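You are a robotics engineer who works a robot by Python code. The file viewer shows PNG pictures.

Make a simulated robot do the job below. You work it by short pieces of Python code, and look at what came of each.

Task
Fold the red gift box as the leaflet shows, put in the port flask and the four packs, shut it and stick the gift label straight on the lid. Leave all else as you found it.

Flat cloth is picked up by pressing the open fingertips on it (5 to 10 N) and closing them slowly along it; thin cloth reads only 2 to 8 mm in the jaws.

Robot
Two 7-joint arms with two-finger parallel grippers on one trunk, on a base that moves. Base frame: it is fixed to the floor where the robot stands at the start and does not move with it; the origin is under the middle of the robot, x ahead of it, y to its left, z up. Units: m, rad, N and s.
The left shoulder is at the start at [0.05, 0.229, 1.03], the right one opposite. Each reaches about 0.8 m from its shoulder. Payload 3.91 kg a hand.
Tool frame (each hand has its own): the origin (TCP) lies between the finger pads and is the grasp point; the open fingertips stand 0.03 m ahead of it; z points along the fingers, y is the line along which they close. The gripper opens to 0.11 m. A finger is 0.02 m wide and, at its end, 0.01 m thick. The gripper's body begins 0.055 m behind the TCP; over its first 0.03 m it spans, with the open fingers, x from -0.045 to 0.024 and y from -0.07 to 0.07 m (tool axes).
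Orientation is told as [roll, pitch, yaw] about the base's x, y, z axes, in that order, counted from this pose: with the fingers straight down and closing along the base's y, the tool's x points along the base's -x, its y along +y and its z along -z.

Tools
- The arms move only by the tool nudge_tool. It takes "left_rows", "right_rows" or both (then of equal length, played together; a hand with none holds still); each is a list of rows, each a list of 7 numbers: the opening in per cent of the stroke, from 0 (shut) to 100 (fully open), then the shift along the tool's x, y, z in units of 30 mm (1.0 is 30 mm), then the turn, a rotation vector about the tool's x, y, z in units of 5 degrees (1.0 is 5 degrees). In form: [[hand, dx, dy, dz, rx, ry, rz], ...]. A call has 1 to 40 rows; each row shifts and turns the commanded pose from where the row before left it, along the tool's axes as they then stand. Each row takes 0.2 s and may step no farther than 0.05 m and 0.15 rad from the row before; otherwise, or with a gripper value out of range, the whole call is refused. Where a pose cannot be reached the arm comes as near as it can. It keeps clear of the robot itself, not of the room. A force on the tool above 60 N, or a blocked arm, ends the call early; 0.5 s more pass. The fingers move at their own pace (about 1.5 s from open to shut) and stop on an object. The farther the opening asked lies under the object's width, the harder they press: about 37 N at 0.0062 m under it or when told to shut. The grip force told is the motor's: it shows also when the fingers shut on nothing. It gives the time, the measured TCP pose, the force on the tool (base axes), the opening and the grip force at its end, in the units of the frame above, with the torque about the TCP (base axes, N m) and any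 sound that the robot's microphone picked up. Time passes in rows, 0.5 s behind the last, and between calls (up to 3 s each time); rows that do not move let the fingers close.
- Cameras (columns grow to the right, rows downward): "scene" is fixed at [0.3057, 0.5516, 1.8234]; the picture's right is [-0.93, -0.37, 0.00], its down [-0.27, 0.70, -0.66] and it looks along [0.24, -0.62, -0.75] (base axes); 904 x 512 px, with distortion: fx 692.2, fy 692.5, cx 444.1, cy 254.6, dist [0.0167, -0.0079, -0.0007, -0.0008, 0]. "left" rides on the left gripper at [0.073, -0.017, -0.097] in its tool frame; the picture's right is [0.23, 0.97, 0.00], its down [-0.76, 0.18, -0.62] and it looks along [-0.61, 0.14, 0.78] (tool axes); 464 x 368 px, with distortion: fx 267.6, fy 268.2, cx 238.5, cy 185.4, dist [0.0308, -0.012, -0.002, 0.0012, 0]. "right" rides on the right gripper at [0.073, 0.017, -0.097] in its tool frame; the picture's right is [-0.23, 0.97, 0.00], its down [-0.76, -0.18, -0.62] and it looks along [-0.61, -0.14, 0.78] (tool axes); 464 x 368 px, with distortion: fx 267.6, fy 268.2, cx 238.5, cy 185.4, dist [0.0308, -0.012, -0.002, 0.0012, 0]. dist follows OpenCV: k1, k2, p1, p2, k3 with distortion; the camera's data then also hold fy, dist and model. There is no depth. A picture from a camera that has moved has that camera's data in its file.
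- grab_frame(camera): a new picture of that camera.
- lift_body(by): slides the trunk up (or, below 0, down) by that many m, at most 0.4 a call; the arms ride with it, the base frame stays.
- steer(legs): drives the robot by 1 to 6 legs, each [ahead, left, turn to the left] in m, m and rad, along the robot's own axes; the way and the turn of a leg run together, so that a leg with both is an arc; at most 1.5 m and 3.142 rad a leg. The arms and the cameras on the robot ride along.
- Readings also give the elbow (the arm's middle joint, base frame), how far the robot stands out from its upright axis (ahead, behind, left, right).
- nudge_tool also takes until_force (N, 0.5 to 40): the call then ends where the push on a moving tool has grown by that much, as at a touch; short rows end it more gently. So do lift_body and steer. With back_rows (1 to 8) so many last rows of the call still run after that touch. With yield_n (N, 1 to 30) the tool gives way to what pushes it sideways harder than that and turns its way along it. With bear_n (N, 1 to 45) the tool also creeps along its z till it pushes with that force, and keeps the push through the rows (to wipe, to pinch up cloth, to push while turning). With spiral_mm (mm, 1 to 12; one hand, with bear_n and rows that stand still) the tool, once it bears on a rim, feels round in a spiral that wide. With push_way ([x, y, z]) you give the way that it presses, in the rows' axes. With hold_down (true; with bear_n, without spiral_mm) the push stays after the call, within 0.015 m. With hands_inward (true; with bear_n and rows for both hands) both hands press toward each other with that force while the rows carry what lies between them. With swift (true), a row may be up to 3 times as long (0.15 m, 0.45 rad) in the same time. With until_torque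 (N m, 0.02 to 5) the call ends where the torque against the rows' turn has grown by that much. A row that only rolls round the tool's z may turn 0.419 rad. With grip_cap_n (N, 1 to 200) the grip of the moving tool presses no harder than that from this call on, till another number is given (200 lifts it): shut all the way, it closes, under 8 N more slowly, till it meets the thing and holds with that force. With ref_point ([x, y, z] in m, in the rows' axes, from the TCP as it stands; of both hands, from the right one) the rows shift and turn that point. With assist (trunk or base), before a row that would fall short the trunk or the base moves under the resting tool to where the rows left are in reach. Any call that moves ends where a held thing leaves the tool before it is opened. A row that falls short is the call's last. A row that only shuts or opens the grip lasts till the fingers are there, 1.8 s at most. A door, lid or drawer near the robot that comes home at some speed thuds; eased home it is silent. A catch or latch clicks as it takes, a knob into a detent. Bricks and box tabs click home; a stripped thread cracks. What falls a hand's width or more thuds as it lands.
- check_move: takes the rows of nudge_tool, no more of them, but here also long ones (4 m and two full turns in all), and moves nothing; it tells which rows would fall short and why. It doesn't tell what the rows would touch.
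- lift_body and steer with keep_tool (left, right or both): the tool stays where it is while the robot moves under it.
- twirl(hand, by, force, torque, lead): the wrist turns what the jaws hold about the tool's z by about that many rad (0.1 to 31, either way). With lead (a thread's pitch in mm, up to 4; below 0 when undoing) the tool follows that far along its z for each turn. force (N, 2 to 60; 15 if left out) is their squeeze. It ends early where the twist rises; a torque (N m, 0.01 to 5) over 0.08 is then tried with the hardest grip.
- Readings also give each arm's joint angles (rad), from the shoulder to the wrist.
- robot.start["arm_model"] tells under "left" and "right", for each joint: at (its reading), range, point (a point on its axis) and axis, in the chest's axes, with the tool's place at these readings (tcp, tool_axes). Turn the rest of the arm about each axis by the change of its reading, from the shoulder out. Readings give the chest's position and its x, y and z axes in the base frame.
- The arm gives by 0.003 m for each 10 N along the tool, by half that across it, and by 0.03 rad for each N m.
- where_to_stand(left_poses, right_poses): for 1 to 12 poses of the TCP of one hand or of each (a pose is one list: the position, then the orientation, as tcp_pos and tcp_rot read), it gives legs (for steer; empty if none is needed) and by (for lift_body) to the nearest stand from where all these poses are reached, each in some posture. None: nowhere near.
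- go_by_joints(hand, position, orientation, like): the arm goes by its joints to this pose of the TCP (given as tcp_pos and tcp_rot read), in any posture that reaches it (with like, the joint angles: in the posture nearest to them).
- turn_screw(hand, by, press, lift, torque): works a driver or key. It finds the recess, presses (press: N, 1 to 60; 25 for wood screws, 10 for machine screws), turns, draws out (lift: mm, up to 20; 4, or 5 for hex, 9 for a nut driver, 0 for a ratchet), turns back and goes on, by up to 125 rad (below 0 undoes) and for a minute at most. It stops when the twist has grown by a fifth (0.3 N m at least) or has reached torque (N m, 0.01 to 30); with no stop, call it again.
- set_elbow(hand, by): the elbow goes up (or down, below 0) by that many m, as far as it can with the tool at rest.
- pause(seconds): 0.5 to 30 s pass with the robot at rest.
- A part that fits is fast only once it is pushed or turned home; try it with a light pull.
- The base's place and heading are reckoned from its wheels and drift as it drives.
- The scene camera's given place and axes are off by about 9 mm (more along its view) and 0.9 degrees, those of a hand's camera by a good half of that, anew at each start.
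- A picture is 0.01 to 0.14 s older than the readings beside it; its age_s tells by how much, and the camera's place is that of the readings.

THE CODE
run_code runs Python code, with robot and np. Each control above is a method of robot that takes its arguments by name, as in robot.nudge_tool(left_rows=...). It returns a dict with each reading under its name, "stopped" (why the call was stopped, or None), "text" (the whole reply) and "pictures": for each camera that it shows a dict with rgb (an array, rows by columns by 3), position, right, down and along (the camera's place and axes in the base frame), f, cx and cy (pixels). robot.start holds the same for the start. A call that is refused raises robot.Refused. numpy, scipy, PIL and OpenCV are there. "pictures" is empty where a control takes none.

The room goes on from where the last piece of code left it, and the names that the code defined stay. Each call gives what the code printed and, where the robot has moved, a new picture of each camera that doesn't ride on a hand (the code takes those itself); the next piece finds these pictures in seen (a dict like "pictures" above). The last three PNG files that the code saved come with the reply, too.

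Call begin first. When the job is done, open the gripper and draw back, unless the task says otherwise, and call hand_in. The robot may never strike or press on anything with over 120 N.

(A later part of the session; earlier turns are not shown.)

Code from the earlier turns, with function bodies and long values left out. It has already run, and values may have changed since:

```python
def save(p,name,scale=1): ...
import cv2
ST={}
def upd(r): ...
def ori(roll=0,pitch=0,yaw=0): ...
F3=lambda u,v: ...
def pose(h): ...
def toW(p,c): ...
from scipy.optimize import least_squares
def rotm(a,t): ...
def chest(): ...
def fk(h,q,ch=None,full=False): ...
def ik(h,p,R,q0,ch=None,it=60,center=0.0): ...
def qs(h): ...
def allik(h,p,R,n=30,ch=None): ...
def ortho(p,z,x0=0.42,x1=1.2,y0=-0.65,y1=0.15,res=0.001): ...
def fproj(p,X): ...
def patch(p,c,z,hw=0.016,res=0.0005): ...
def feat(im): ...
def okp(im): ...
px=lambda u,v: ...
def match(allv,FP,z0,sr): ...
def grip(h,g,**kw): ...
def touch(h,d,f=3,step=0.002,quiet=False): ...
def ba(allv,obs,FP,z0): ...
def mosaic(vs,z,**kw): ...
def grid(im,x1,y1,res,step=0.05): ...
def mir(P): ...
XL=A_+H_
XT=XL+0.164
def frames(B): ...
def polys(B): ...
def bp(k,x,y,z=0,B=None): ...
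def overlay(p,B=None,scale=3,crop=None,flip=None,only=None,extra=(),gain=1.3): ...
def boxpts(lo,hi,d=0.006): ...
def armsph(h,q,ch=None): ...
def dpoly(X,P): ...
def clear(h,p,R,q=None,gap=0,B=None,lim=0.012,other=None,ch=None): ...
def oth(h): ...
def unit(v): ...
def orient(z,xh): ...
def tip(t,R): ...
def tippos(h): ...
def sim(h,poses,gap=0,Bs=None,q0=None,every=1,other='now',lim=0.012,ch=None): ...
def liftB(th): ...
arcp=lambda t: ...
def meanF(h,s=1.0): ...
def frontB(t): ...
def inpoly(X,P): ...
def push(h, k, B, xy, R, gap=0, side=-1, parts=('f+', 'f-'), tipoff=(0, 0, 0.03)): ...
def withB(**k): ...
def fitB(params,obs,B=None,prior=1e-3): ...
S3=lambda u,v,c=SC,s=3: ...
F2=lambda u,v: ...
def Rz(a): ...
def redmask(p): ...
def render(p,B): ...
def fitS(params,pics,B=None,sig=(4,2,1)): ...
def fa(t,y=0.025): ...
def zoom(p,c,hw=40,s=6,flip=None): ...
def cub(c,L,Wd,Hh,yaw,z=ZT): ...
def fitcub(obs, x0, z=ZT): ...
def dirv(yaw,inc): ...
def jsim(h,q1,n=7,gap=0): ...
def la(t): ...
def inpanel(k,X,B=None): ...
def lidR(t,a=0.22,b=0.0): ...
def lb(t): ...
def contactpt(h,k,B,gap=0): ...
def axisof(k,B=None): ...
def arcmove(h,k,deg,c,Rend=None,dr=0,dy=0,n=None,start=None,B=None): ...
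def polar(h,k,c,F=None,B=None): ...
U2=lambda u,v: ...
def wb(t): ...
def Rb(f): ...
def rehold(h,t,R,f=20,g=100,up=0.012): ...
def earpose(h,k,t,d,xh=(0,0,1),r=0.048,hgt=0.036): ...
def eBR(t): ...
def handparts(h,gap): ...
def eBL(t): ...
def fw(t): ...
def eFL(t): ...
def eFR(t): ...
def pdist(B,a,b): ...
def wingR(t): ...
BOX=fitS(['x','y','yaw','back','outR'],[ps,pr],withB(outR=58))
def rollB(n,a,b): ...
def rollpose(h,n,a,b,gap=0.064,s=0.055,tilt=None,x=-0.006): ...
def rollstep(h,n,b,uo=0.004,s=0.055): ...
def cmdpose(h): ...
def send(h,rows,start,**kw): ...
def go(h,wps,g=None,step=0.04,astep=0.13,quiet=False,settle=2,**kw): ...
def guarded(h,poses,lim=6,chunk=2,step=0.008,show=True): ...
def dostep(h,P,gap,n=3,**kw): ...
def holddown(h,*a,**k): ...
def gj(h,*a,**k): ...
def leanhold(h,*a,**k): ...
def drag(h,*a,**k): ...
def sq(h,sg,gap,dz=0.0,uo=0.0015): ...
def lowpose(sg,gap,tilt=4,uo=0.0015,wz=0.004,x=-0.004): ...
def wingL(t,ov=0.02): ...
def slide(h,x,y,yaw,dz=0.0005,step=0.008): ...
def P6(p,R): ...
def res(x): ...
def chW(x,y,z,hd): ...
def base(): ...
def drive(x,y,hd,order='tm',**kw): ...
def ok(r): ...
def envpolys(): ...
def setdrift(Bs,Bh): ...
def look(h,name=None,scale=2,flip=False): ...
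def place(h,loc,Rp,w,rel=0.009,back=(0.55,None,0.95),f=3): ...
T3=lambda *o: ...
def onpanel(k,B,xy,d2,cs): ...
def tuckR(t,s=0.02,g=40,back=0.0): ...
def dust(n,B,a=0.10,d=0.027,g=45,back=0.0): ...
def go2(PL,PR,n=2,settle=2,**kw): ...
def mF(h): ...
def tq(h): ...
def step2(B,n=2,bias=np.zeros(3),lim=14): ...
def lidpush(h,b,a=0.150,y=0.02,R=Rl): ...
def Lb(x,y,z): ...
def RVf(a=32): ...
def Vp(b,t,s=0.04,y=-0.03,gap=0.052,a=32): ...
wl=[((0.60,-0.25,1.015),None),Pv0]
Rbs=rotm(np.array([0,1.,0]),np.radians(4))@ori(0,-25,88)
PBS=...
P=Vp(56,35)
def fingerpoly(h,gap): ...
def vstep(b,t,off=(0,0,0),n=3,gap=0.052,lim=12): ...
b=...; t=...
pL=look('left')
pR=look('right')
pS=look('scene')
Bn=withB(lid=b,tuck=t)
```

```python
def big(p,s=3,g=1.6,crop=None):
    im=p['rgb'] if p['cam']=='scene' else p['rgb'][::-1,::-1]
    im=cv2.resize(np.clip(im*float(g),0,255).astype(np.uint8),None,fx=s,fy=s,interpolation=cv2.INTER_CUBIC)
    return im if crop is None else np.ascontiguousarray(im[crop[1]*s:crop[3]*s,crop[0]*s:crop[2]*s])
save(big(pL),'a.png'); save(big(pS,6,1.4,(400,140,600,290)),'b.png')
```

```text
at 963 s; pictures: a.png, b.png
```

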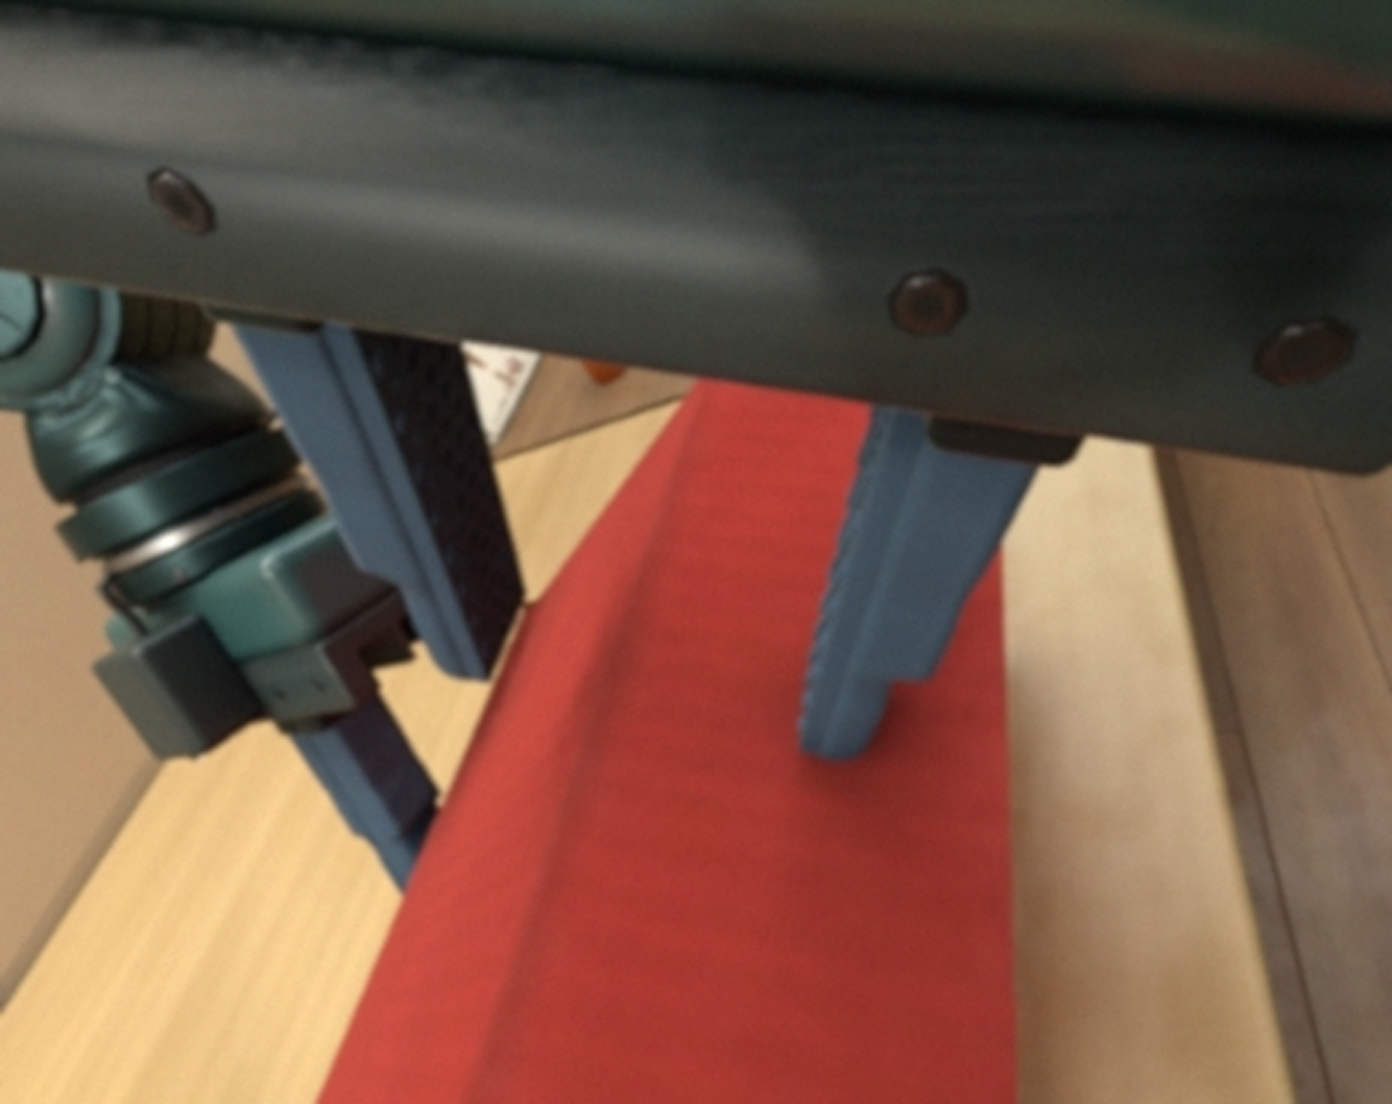

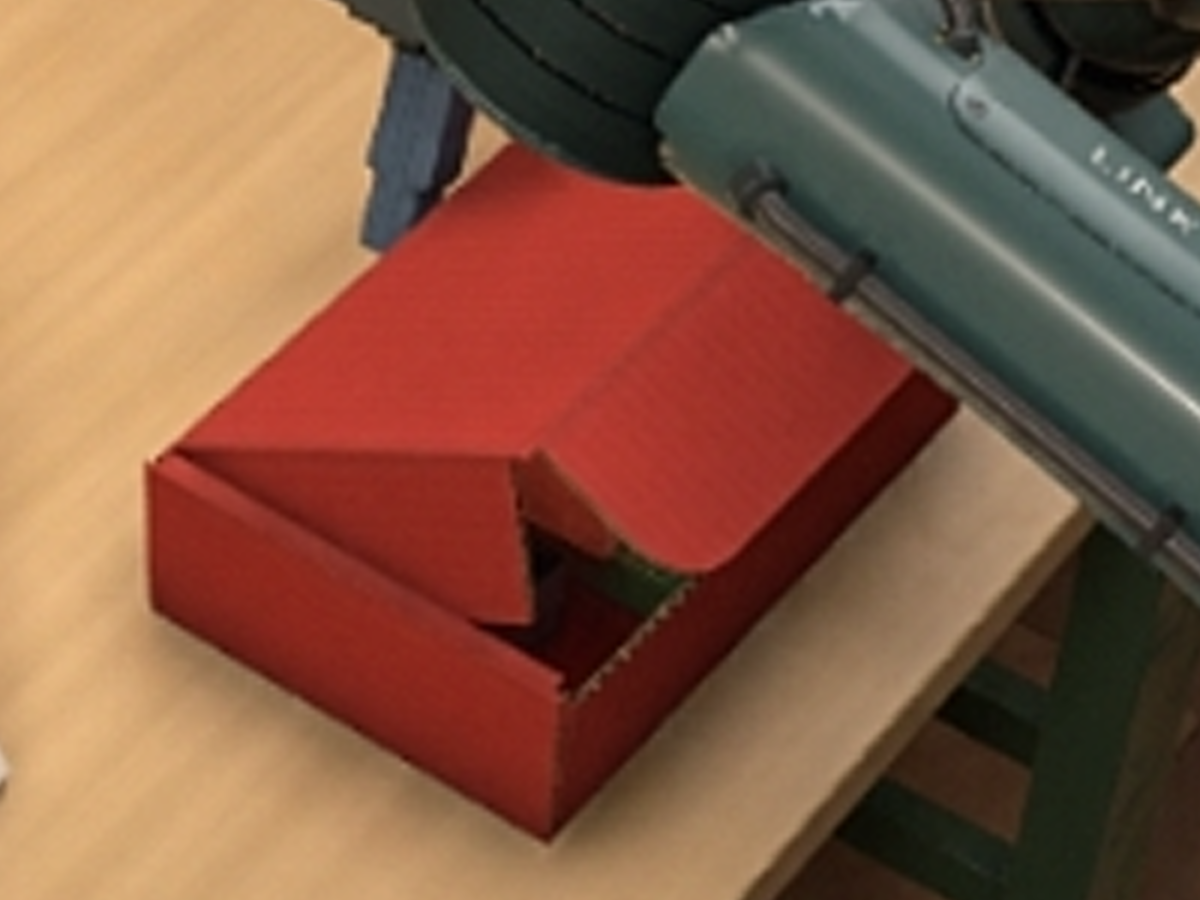

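```python
LINES={'hinge':('lid',XL),'crease':('lid',XT),'edge':('tuck',0.3895),'ftop':('front',-0.1575)}
def fitL(params,lobs,obs=(),B=None,prior=2e-2):
    B=dict(B or BOX); sc=np.array([0.001 if k in 'xyz' else 1 for k in params]); x0=np.array([B[k] for k in params])
    def res(d):
        C=dict(B); C.update(zip(params,x0+d*sc)); T=frames(C); out=[]
        for p,name,uvs in lobs:
            k,x=LINES[name]; X=np.array([T[k][1]+T[k][0]@np.array([x,y,0]) for y in np.linspace(-0.13,0.13,53)])
            U=fproj(p,X); U=U[U[:,0]>-500]
            for uv in uvs:
                i=np.clip(np.argmin(np.linalg.norm(U-uv,axis=1)),0,len(U)-2); t=unit(U[i+1]-U[i]); w=np.array(uv)-U[i]; out.append([t[0]*w[1]-t[1]*w[0]])
        out+=[fproj(p,T[k][1]+T[k][0]@np.array([*xy,0]))[0]-np.array(uv) for p,k,xy,uv in obs]
        return np.concatenate(out+[d*prior])
    s=least_squares(res,np.zeros(len(params)),loss='soft_l1'); B.update(zip(params,map(float,x0+s.x*sc)))
    print({k:round(B[k],4 if k in 'xyz' else 1) for k in params},'res',np.round(res(s.x)[:-len(params)],1))
    return B
lo=[(pL,'hinge',[F3(400,895),F3(322,1100),F3(530,605)]),(pL,'crease',[F3(700,385),F3(582,765),F3(478,1095)]),(pL,'edge',[F3(1003,560),F3(1017,1095)])]
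Bn=fitL(['x','yaw','lid','tuck'],lo,B=withB(lid=58,tuck=60))
Bn2=fitL(['lid','tuck'],lo[1:],B=withB(lid=58,tuck=60,x=BOX['x']+0.003))
def ftip(B,gap=0.052):
    p,R=pose('left'); return [np.round(inpanel('tuck',p+R@np.array([0,-gap/2-b,0.03]),B)-[XT,0,0],4) for b in(0,0.01)]
print(ftip(Bn),ftip(Bn2))
S6=lambda u,v:(400+(u-2.5)/6,140+(v-2.5)/6)
so=[(pS,'base',(0.0845,0.1265),S6(155,608)),(pS,'base',(-0.0845,0.1265),S6(550,840)),(pS,'lid',(XL,0.1185),S6(180,450)),(pS,'lid',(XT,0.1185),S6(535,455))]
Bs=fitL(['x','y','lid','tuck'],[(pS,'crease',[S6(745,235)]),(pS,'edge',[S6(740,552),S6(910,375)])],so,B=withB(lid=58,tuck=60))
```

```text
{'x': 0.6547, 'yaw': -1.5, 'lid': 58.8, 'tuck': 55.7} res [ 2.  -0.5 -0.5  0.9  0.  -0.4 -0.7  0.4]
{'lid': 59.0, 'tuck': 54.8} res [ 1.8  0.2 -0.8  0.2 -0.1]
[array([ 0.0361, -0.0287, -0.0013]), array([ 0.046 , -0.0286,  0.0001])] [array([ 0.0361, -0.0294, -0.0011]), array([ 0.0459, -0.0294,  0.0004])]
{'x': 0.6558, 'y': -0.2651, 'lid': 59.4, 'tuck': 55.6} res [ 1.1 -0.4 -0.2  1.3 -0.1  1.3  0.4 -1.2 -0.8 -1.7  0.2]
at 963 s; pictures: none, as the robot has not moved
```

```python
BOX.update(x=0.655,yaw=-1.7,lid=59,tuck=55)
for b,t in[(59,62),(59,70),(59,78),(59.5,86)]:
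    if not vstep(b,t,off=(0.0015,0,0)): break
pL=look('left'); pR=look('right'); pS=look('scene')
Bn=withB(lid=b,tuck=t)
save(overlay(pL,Bn,scale=3,only=['lid','tuck','front'],gain=1.6),'a.png'); save(big(pS,6,1.4,(400,140,600,290)),'b.png'); save(overlay(pR,Bn,scale=2,only=['lid','back']),'c.png')
```

```text
(59, 62) L [-2.6  0.9  1.5] R [-0.3 -0.1  0. ] err [-2.   0.   0.9] [] 
(59, 70) L [-4.4  1.5  2.5] R [ 1.5 -0.7  0.2] err [-1.5  0.1  2. ] [] 
(59, 78) L [-5.8  1.9  2.7] R [ 2.9 -0.5  0.2] err [-2.3 -0.7  0.1] [] 
(59.5, 86) L [-5.7 -0.3  2.9] R [ 2.9 -0.   0.8] err [-4.3  0.4  2.5] []
at 969 s; pictures: scene, a.png, b.png, c.png
```

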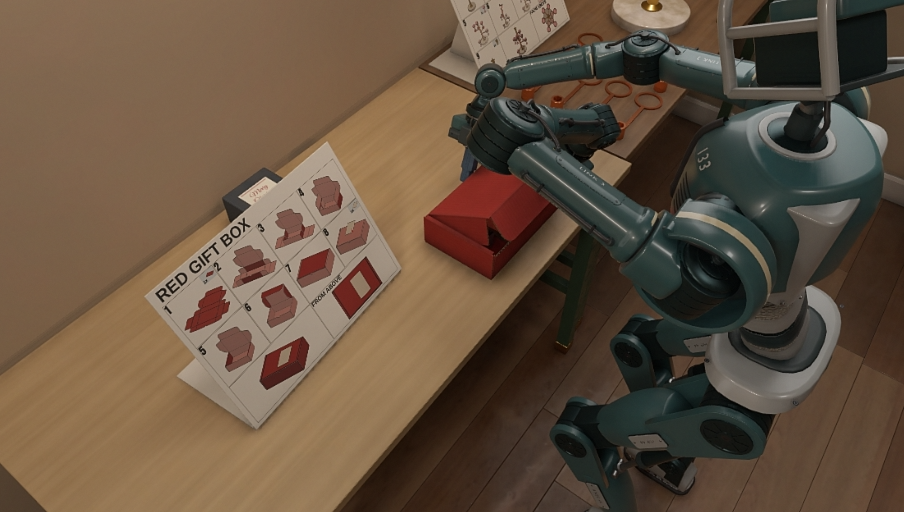

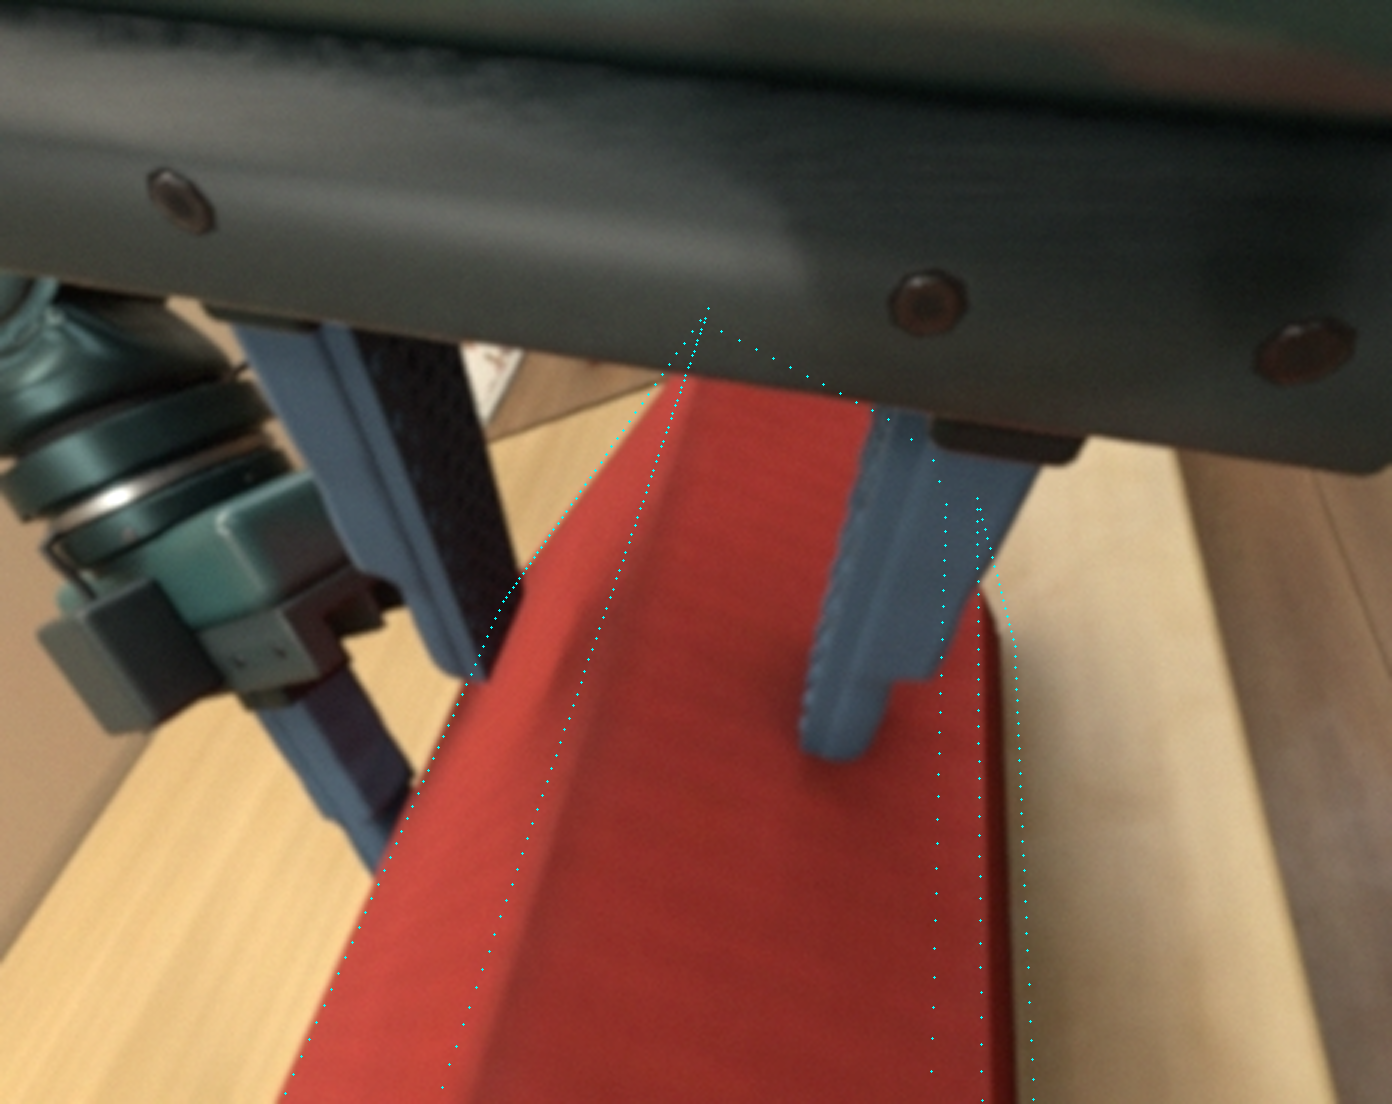

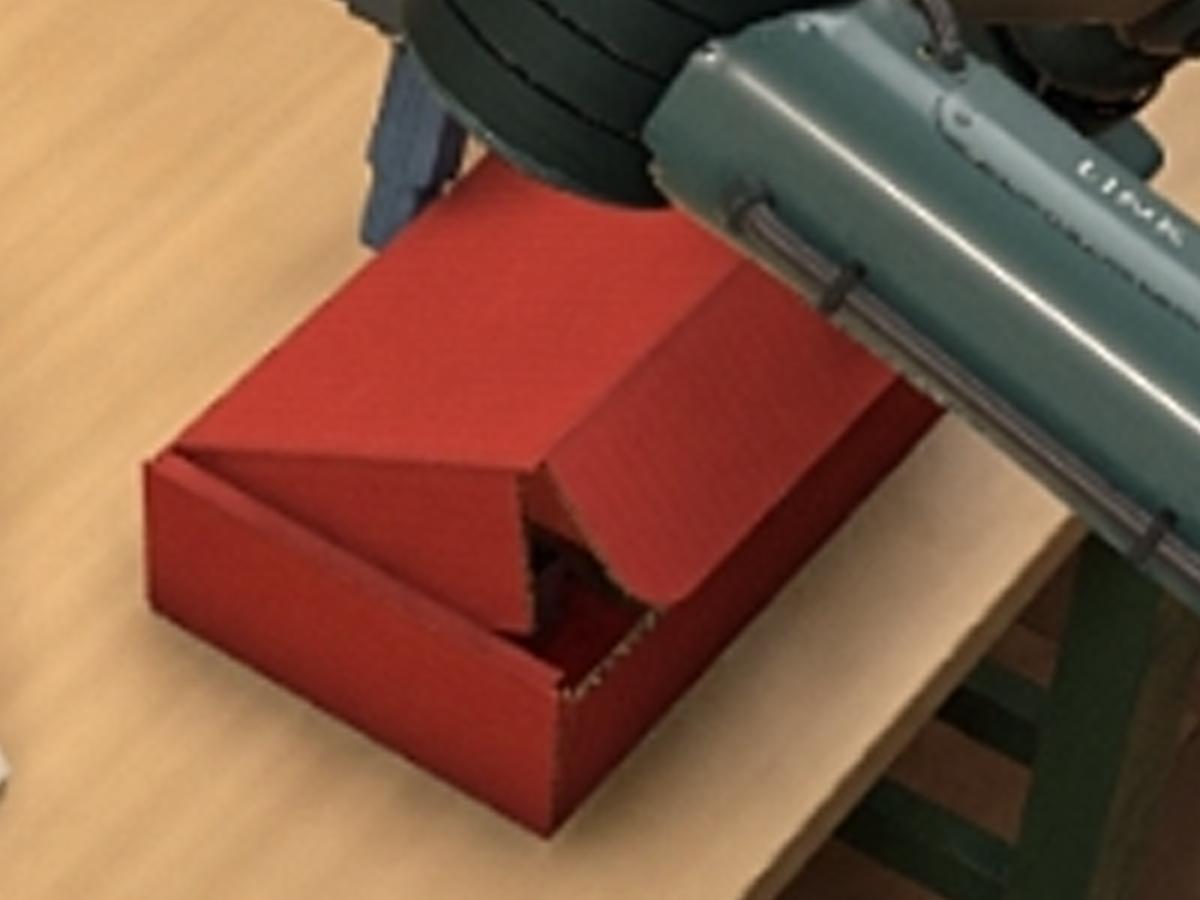

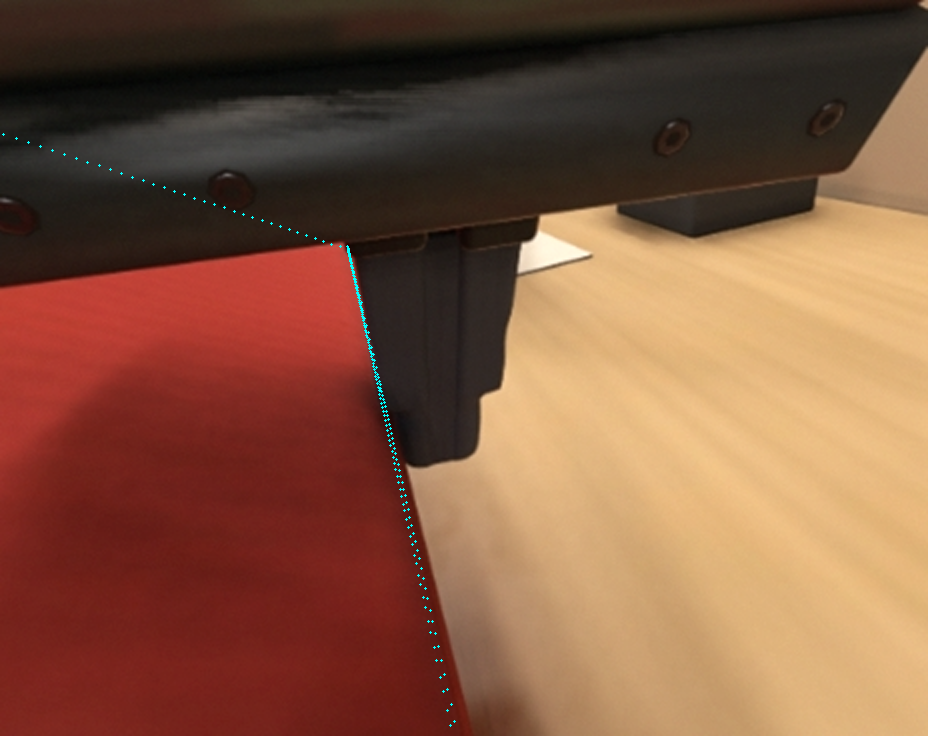

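```python
lo=[(pL,'hinge',[F3(380,870),F3(279,1100),F3(430,755)]),(pL,'crease',[F3(697,380),F3(578,765),F3(483,1095)]),(pL,'edge',[F3(985,700),F3(993,1095)])]
Bn=fitL(['x','yaw','lid','tuck'],lo,B=withB(lid=61,tuck=76))
so=[(pS,'base',(0.0845,0.1265),S6(152,608)),(pS,'base',(-0.0845,0.1265),S6(548,838)),(pS,'lid',(XL,0.1185),S6(177,449)),(pS,'lid',(XT,0.1185),S6(540,468))]
Bs=fitL(['x','y','lid','tuck'],[(pS,'crease',[S6(745,260)]),(pS,'edge',[S6(700,585),S6(895,380)])],so,B=withB(lid=61,tuck=76))
print(ftip(Bn)); 
for B in(Bn,Bs): print(np.round(inpanel('base',bp('tuck',0.3895,0,0,B),B),4))
print(fitL(['front'],[(pL,'ftop',[F3(1003,700),F3(1018,1095)])],B=Bn)['front'])
```

```text
{'x': 0.6566, 'yaw': -0.7, 'lid': 61.4, 'tuck': 75.6} res [-0.1  0.1 -0.   0.3  0.9 -0.9 -1.   0.6]
{'x': 0.6572, 'y': -0.2652, 'lid': 61.5, 'tuck': 75.9} res [ 0.  -0.1  0.1  1.5 -0.2  1.5  0.4 -1.1 -0.8 -1.6  0.3]
[array([ 0.0334, -0.0283, -0.0024]), array([ 0.0431, -0.0281, -0.005 ])]
[-0.1043  0.      0.1052]
[-0.104  -0.      0.1046]
{'front': 78.1} res [-0.9  0.6]
78.05648528277274
at 969 s; pictures: none, as the robot has not moved
```

```python
BOX.update(x=0.657,y=-0.264,yaw=-0.8,lid=61.4,tuck=76)
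SV=0.036
def vstep(b,t,off=(0,0,0),n=3,gap=0.052,lim=12):
    P=Vp(b,t,s=SV,gap=gap); r=go2((P[0]+np.array(off),P[1]),None,n=n,settle=3)
    print((b,t),'L',np.round(mF('left'),1),'R',np.round(mF('right'),1),'err',np.round((pose('left')[0]-P[0])*1000,1),[l for l in r['text'].split('\n') if 'heard' in l or 'reach' in l],r['stopped'] or '')
    return np.linalg.norm(mF('left'))<lim and not r['stopped']
print('now-cmd',np.round((pose('left')[0]-Vp(61.4,76,s=SV)[0])*1000,1),np.round((cmdpose('left')[0]-Vp(61.4,76,s=SV)[0])*1000,1))
for b,t in[(61,83),(61,90),(61,96)]:
    if not vstep(b,t,off=(0.004,0,-0.0015)): break
pL=look('left'); pR=look('right'); pS=look('scene')
Bn=withB(lid=b,tuck=t)
save(overlay(pL,Bn,scale=3,only=['lid','tuck','front'],gain=1.6),'a.png'); save(big(pS,6,1.4,(400,140,600,290)),'b.png')
```

```text
now-cmd [-1.3  2.1  0.8] [ 2.9  1.7 -1.7]
(61, 83) L [-5.6  1.3  2.4] R [ 3.3 -0.1  2.2] err [-1.   0.7 -1.2] [] 
(61, 90) L [-5.7  1.4  2.5] R [2.3 0.1 1.6] err [ 1.2  0.2 -0.4] [] 
(61, 96) L [-5.3  1.8  2.5] R [ 3.1 -0.3  2.1] err [ 0.7  0.4 -1.5] []
at 972 s; pictures: scene, a.png, b.png
```

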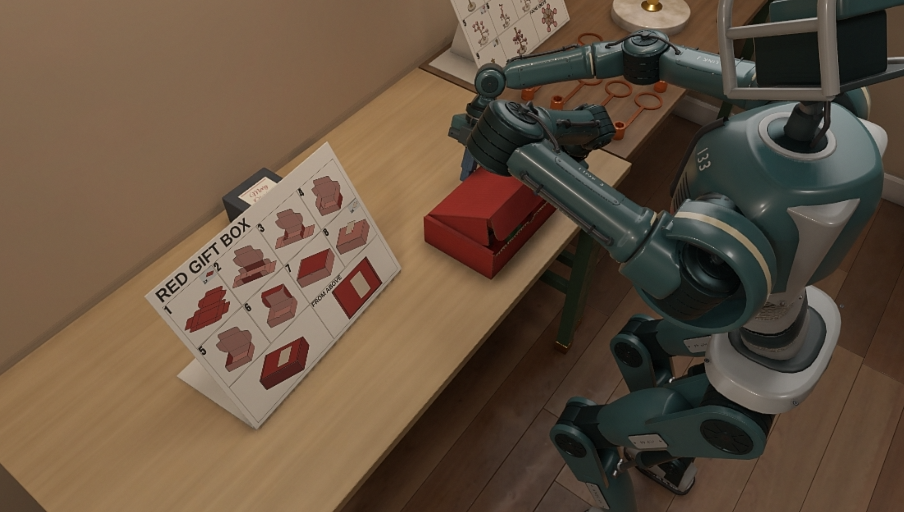

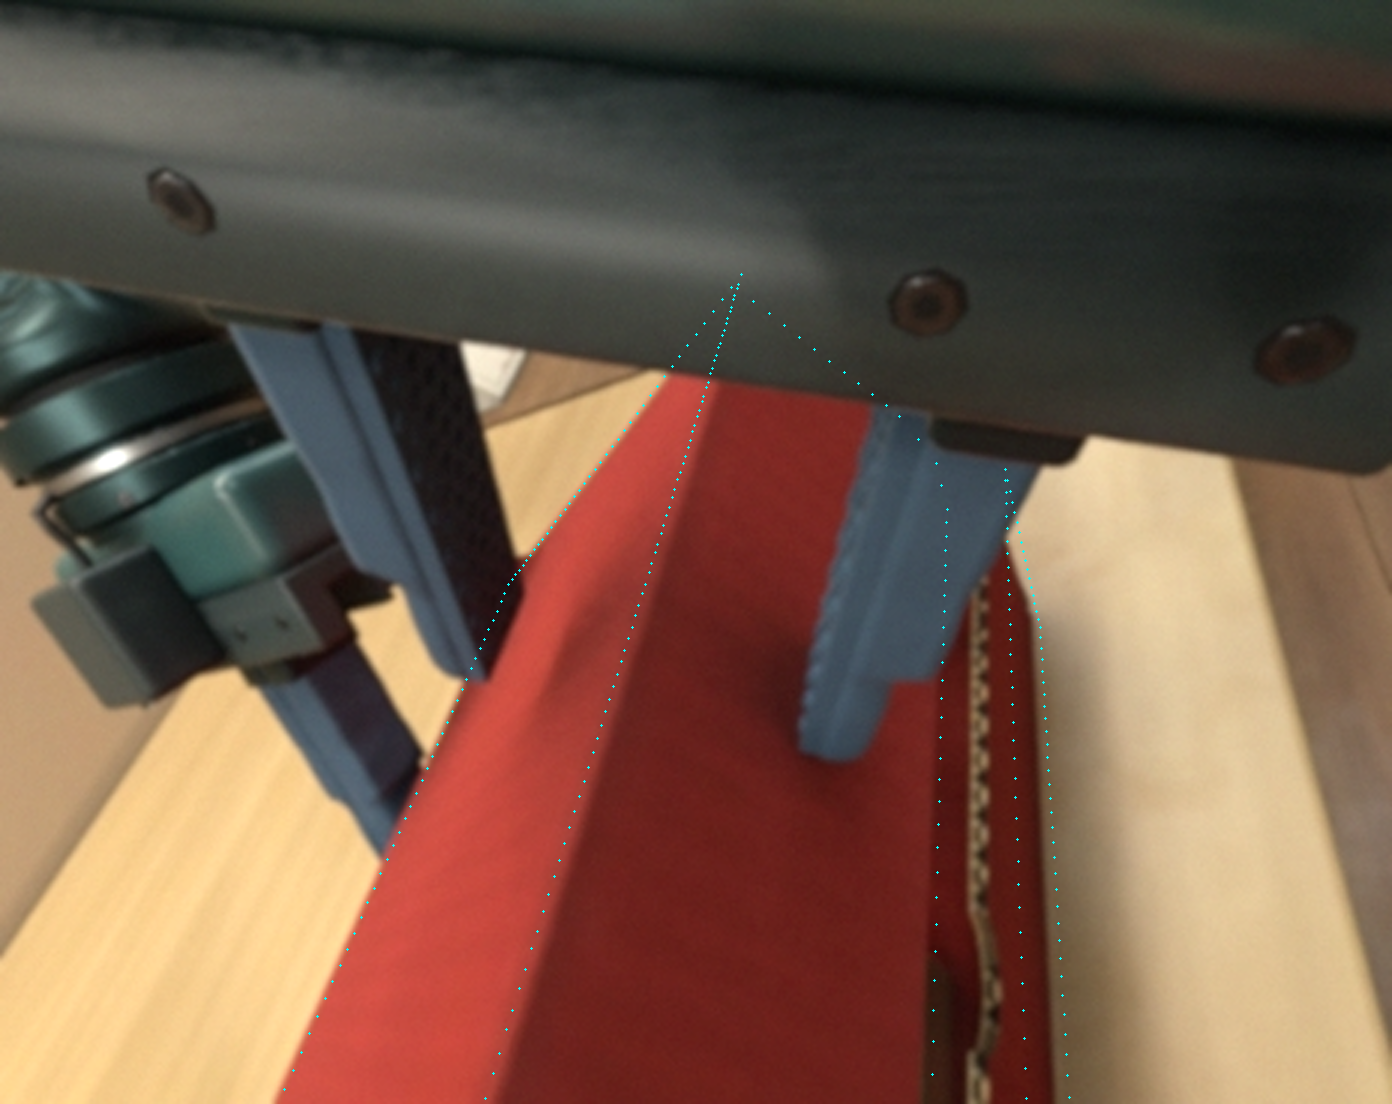

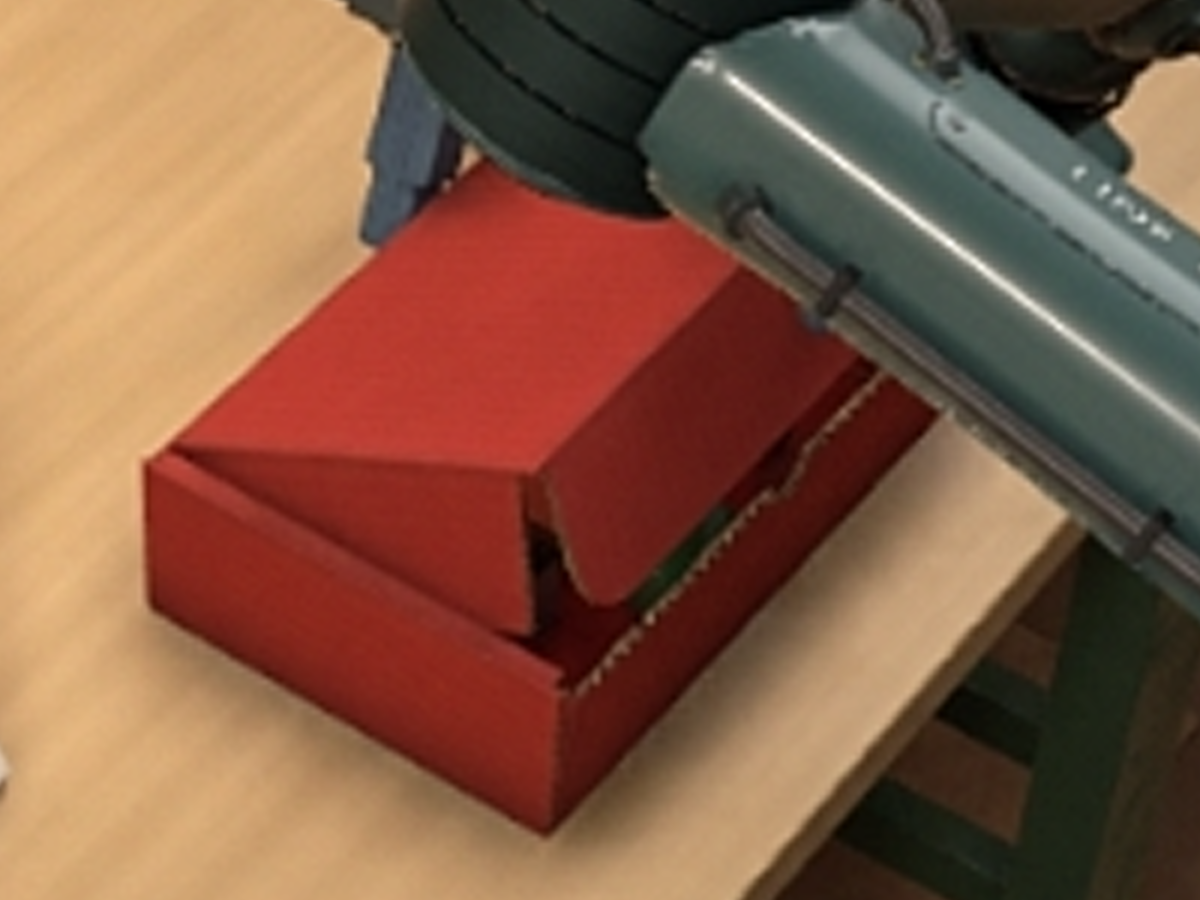

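```python
lo=[(pL,'hinge',[F3(385,855),F3(276,1100),F3(430,757)]),(pL,'crease',[F3(720,385),F3(602,765),F3(497,1095)]),(pL,'edge',[F3(937,700),F3(921,1095)])]
Bn=fitL(['x','yaw','lid','tuck'],lo,B=withB(lid=61,tuck=96))
so=[(pS,'base',(0.0845,0.1265),S6(152,606)),(pS,'base',(-0.0845,0.1265),S6(548,836)),(pS,'lid',(XL,0.1185),S6(177,447)),(pS,'lid',(XT,0.1185),S6(535,472))]
Bs=fitL(['x','y','lid','tuck'],[(pS,'crease',[S6(738,268)]),(pS,'edge',[S6(650,575),S6(860,360)])],so,B=withB(lid=61,tuck=96,yaw=Bn['yaw']))
print(ftip(Bn)); 
Bn=fitL(['front'],[(pL,'ftop',[F3(979,620),F3(979,880),F3(979,1095)])],B=Bn)
Bs=fitL(['front'],[(pS,'ftop',[S6(590,680),S6(700,570),S6(870,385)])],B=Bs)
for B in(Bn,Bs): print(np.round(inpanel('base',bp('tuck',0.3895,0,0,B),B),4),np.round(inpanel('base',bp('front',-0.1575,0,0,B),B),4))
```

```text
{'x': 0.6583, 'yaw': -1.6, 'lid': 61.9, 'tuck': 97.3} res [ 0.3 -0.4  0.2 -0.1 -0.3  0.3  0.2 -0.1]
{'x': 0.6586, 'y': -0.2654, 'lid': 62.2, 'tuck': 96.7} res [ 0.1  0.1 -0.1  1.  -0.1  1.2  0.3 -1.5 -0.7 -0.8  0.2]
[array([ 0.0324, -0.0305, -0.0018]), array([ 0.0403, -0.0306, -0.0079])]
{'front': 88.4} res [ 0.7 -0.  -0.4]
{'front': 88.3} res [ 0.  -0.5  0.5]
[-0.0832  0.      0.09  ] [-0.0866 -0.      0.073 ]
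[-0.0839 -0.      0.0895] [-0.0867  0.      0.073 ]
at 972 s; pictures: none, as the robot has not moved
```

```python
BOX.update(x=0.6584,y=-0.264,yaw=-1.2,lid=62,tuck=97,front=88.4)
print('now-cmd',np.round((pose('left')[0]-Vp(62,97,s=SV)[0])*1000,1),np.round((cmdpose('left')[0]-Vp(62,97,s=SV)[0])*1000,1))
for b,t in[(62,102),(64.5,102),(66.5,102)]:
    if not vstep(b,t,off=(0.0035,0,-0.001)): break
pL=look('left'); pS=look('scene')
Bn=withB(lid=b,tuck=t)
save(overlay(pL,Bn,scale=3,only=['lid','tuck','front'],gain=1.8),'a.png'); save(big(pS,6,1.5,(400,140,600,290)),'b.png')
```

```text
now-cmd [-0.1 -0.   1.5] [ 3.1 -0.5  1.5]
(62, 102) L [-5.3  0.6  2.2] R [ 2.8 -0.3  2. ] err [-0.1  1.   0.4] [] 
(64.5, 102) L [-4.2  0.5  2.3] R [ 2.7 -0.2  2.4] err [ 0.2  0.7 -1. ] [] 
(66.5, 102) L [-4.2  0.6  1.8] R [ 2.7 -0.4  2.2] err [ 2.1 -0.4 -0.1] []
at 976 s; pictures: scene, a.png, b.png
```

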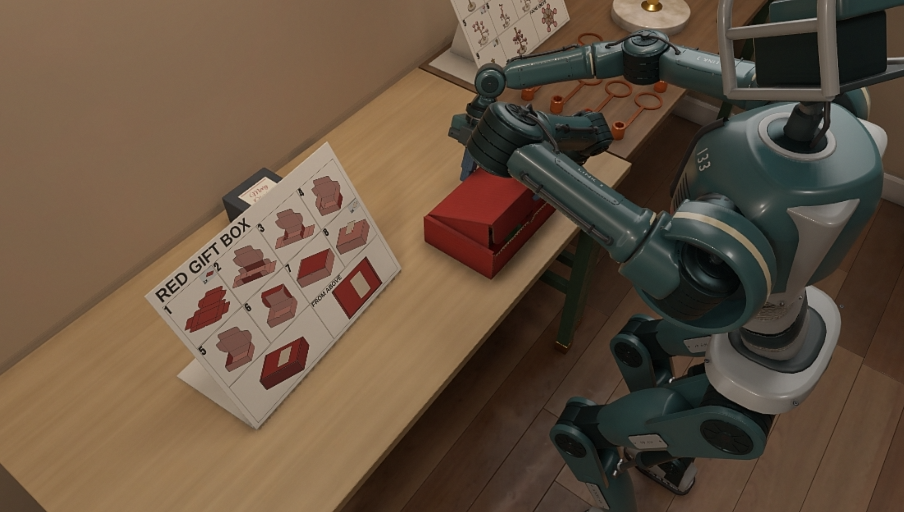

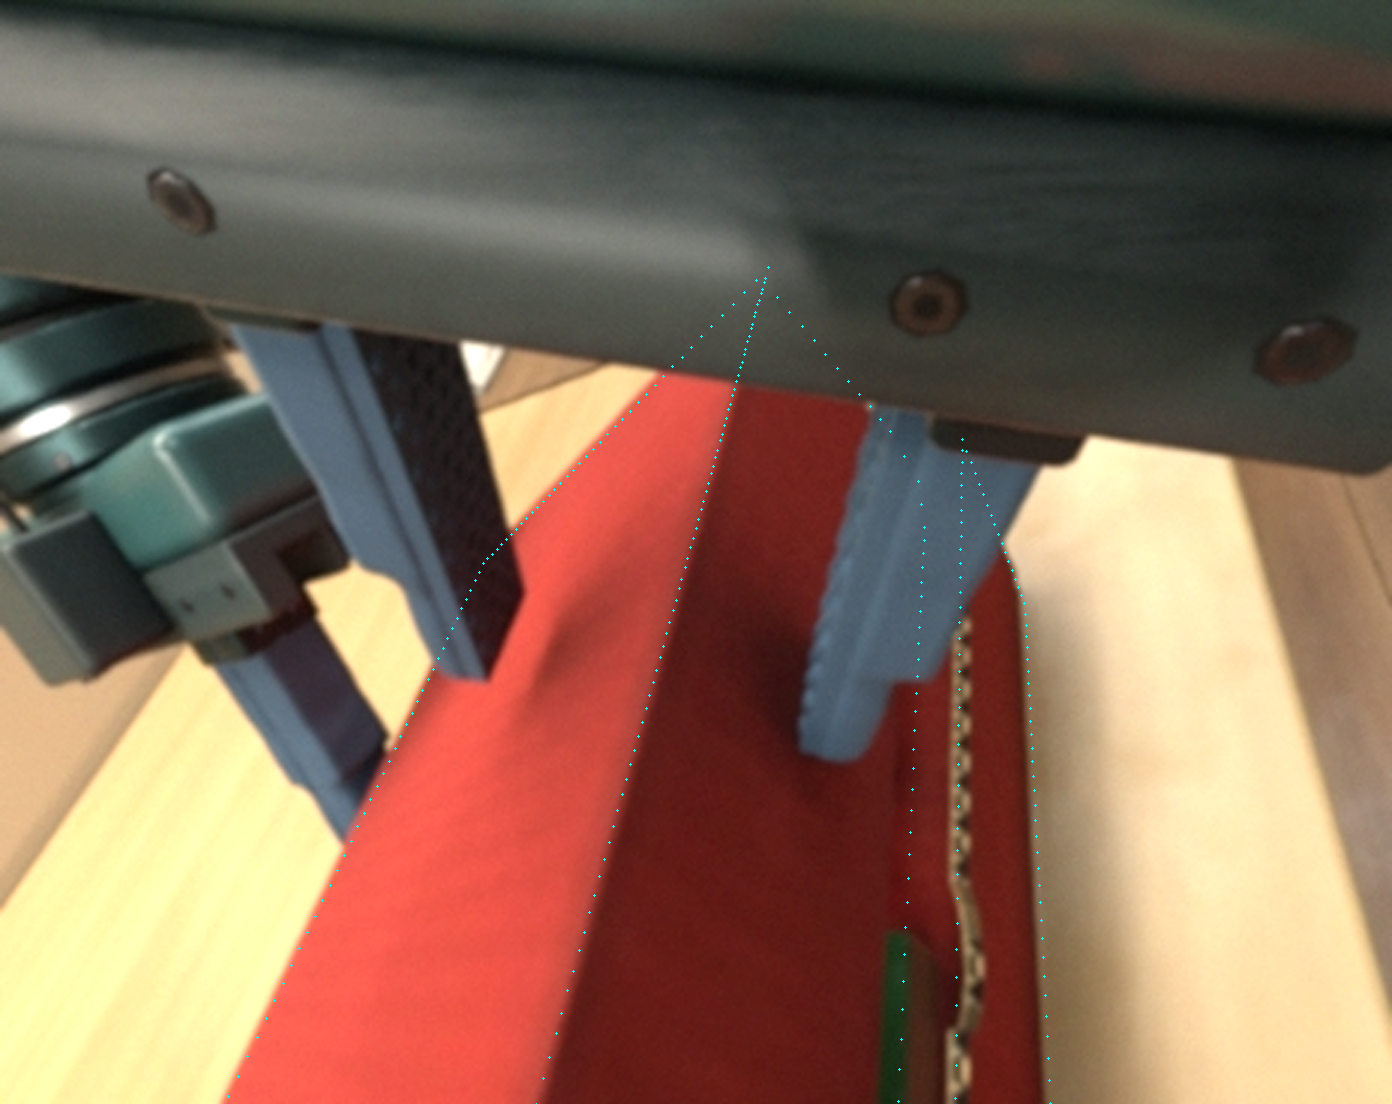

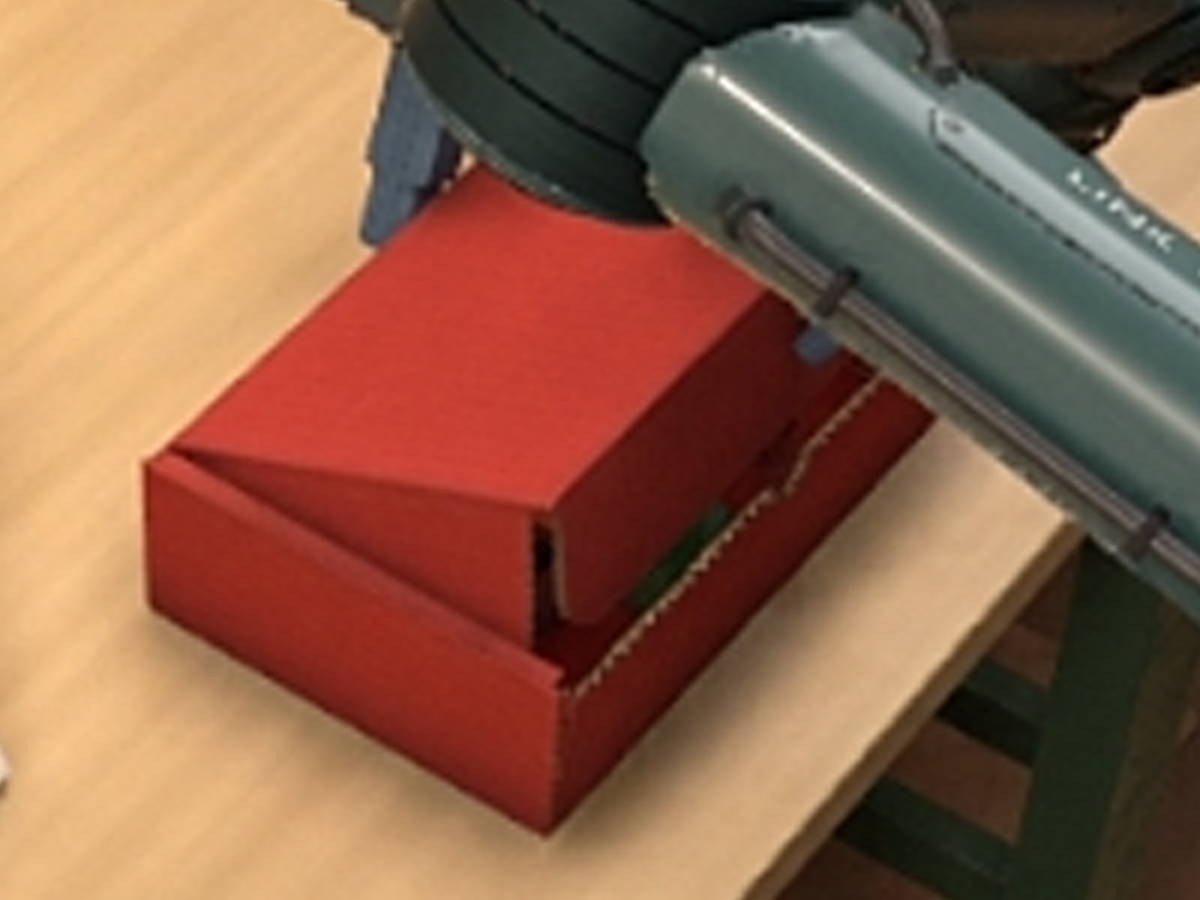

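```python
for b,t in[(69,101),(71,100),(73,98)]:
    if not vstep(b,t,off=(0.002,0,-0.0005)): break
pL=look('left'); pS=look('scene')
Bn=withB(lid=b,tuck=t)
save(overlay(pL,Bn,scale=3,only=['lid','tuck','front'],gain=1.8),'a.png'); save(big(pS,6,1.5,(400,140,600,290)),'b.png')
p,R=pose('left'); print([np.round(inpanel('base',p+R@np.array([0,y,0.03])),4) for y in(-0.036,-0.026,0.026,0.036)])
```

```text
(69, 101) L [-2.8 -0.3  0.9] R [ 2.  -0.4  2.6] err [ 0.2  0.2 -1.8] [] 
(71, 100) L [-2.3 -0.2  2.4] R [2.  0.3 2.7] err [0.9 1.4 0.6] [] 
(73, 98) L [-1.9  0.2  2.4] R [ 2.2 -0.2  3.2] err [ 0.7  0.1 -1.9] [] 
[array([-0.0858, -0.0298,  0.0828]), array([-0.0773, -0.0299,  0.0881]), array([-0.0331, -0.03  ,  0.1155]), array([-0.0246, -0.03  ,  0.1208])]
at 980 s; pictures: scene, a.png, b.png
```

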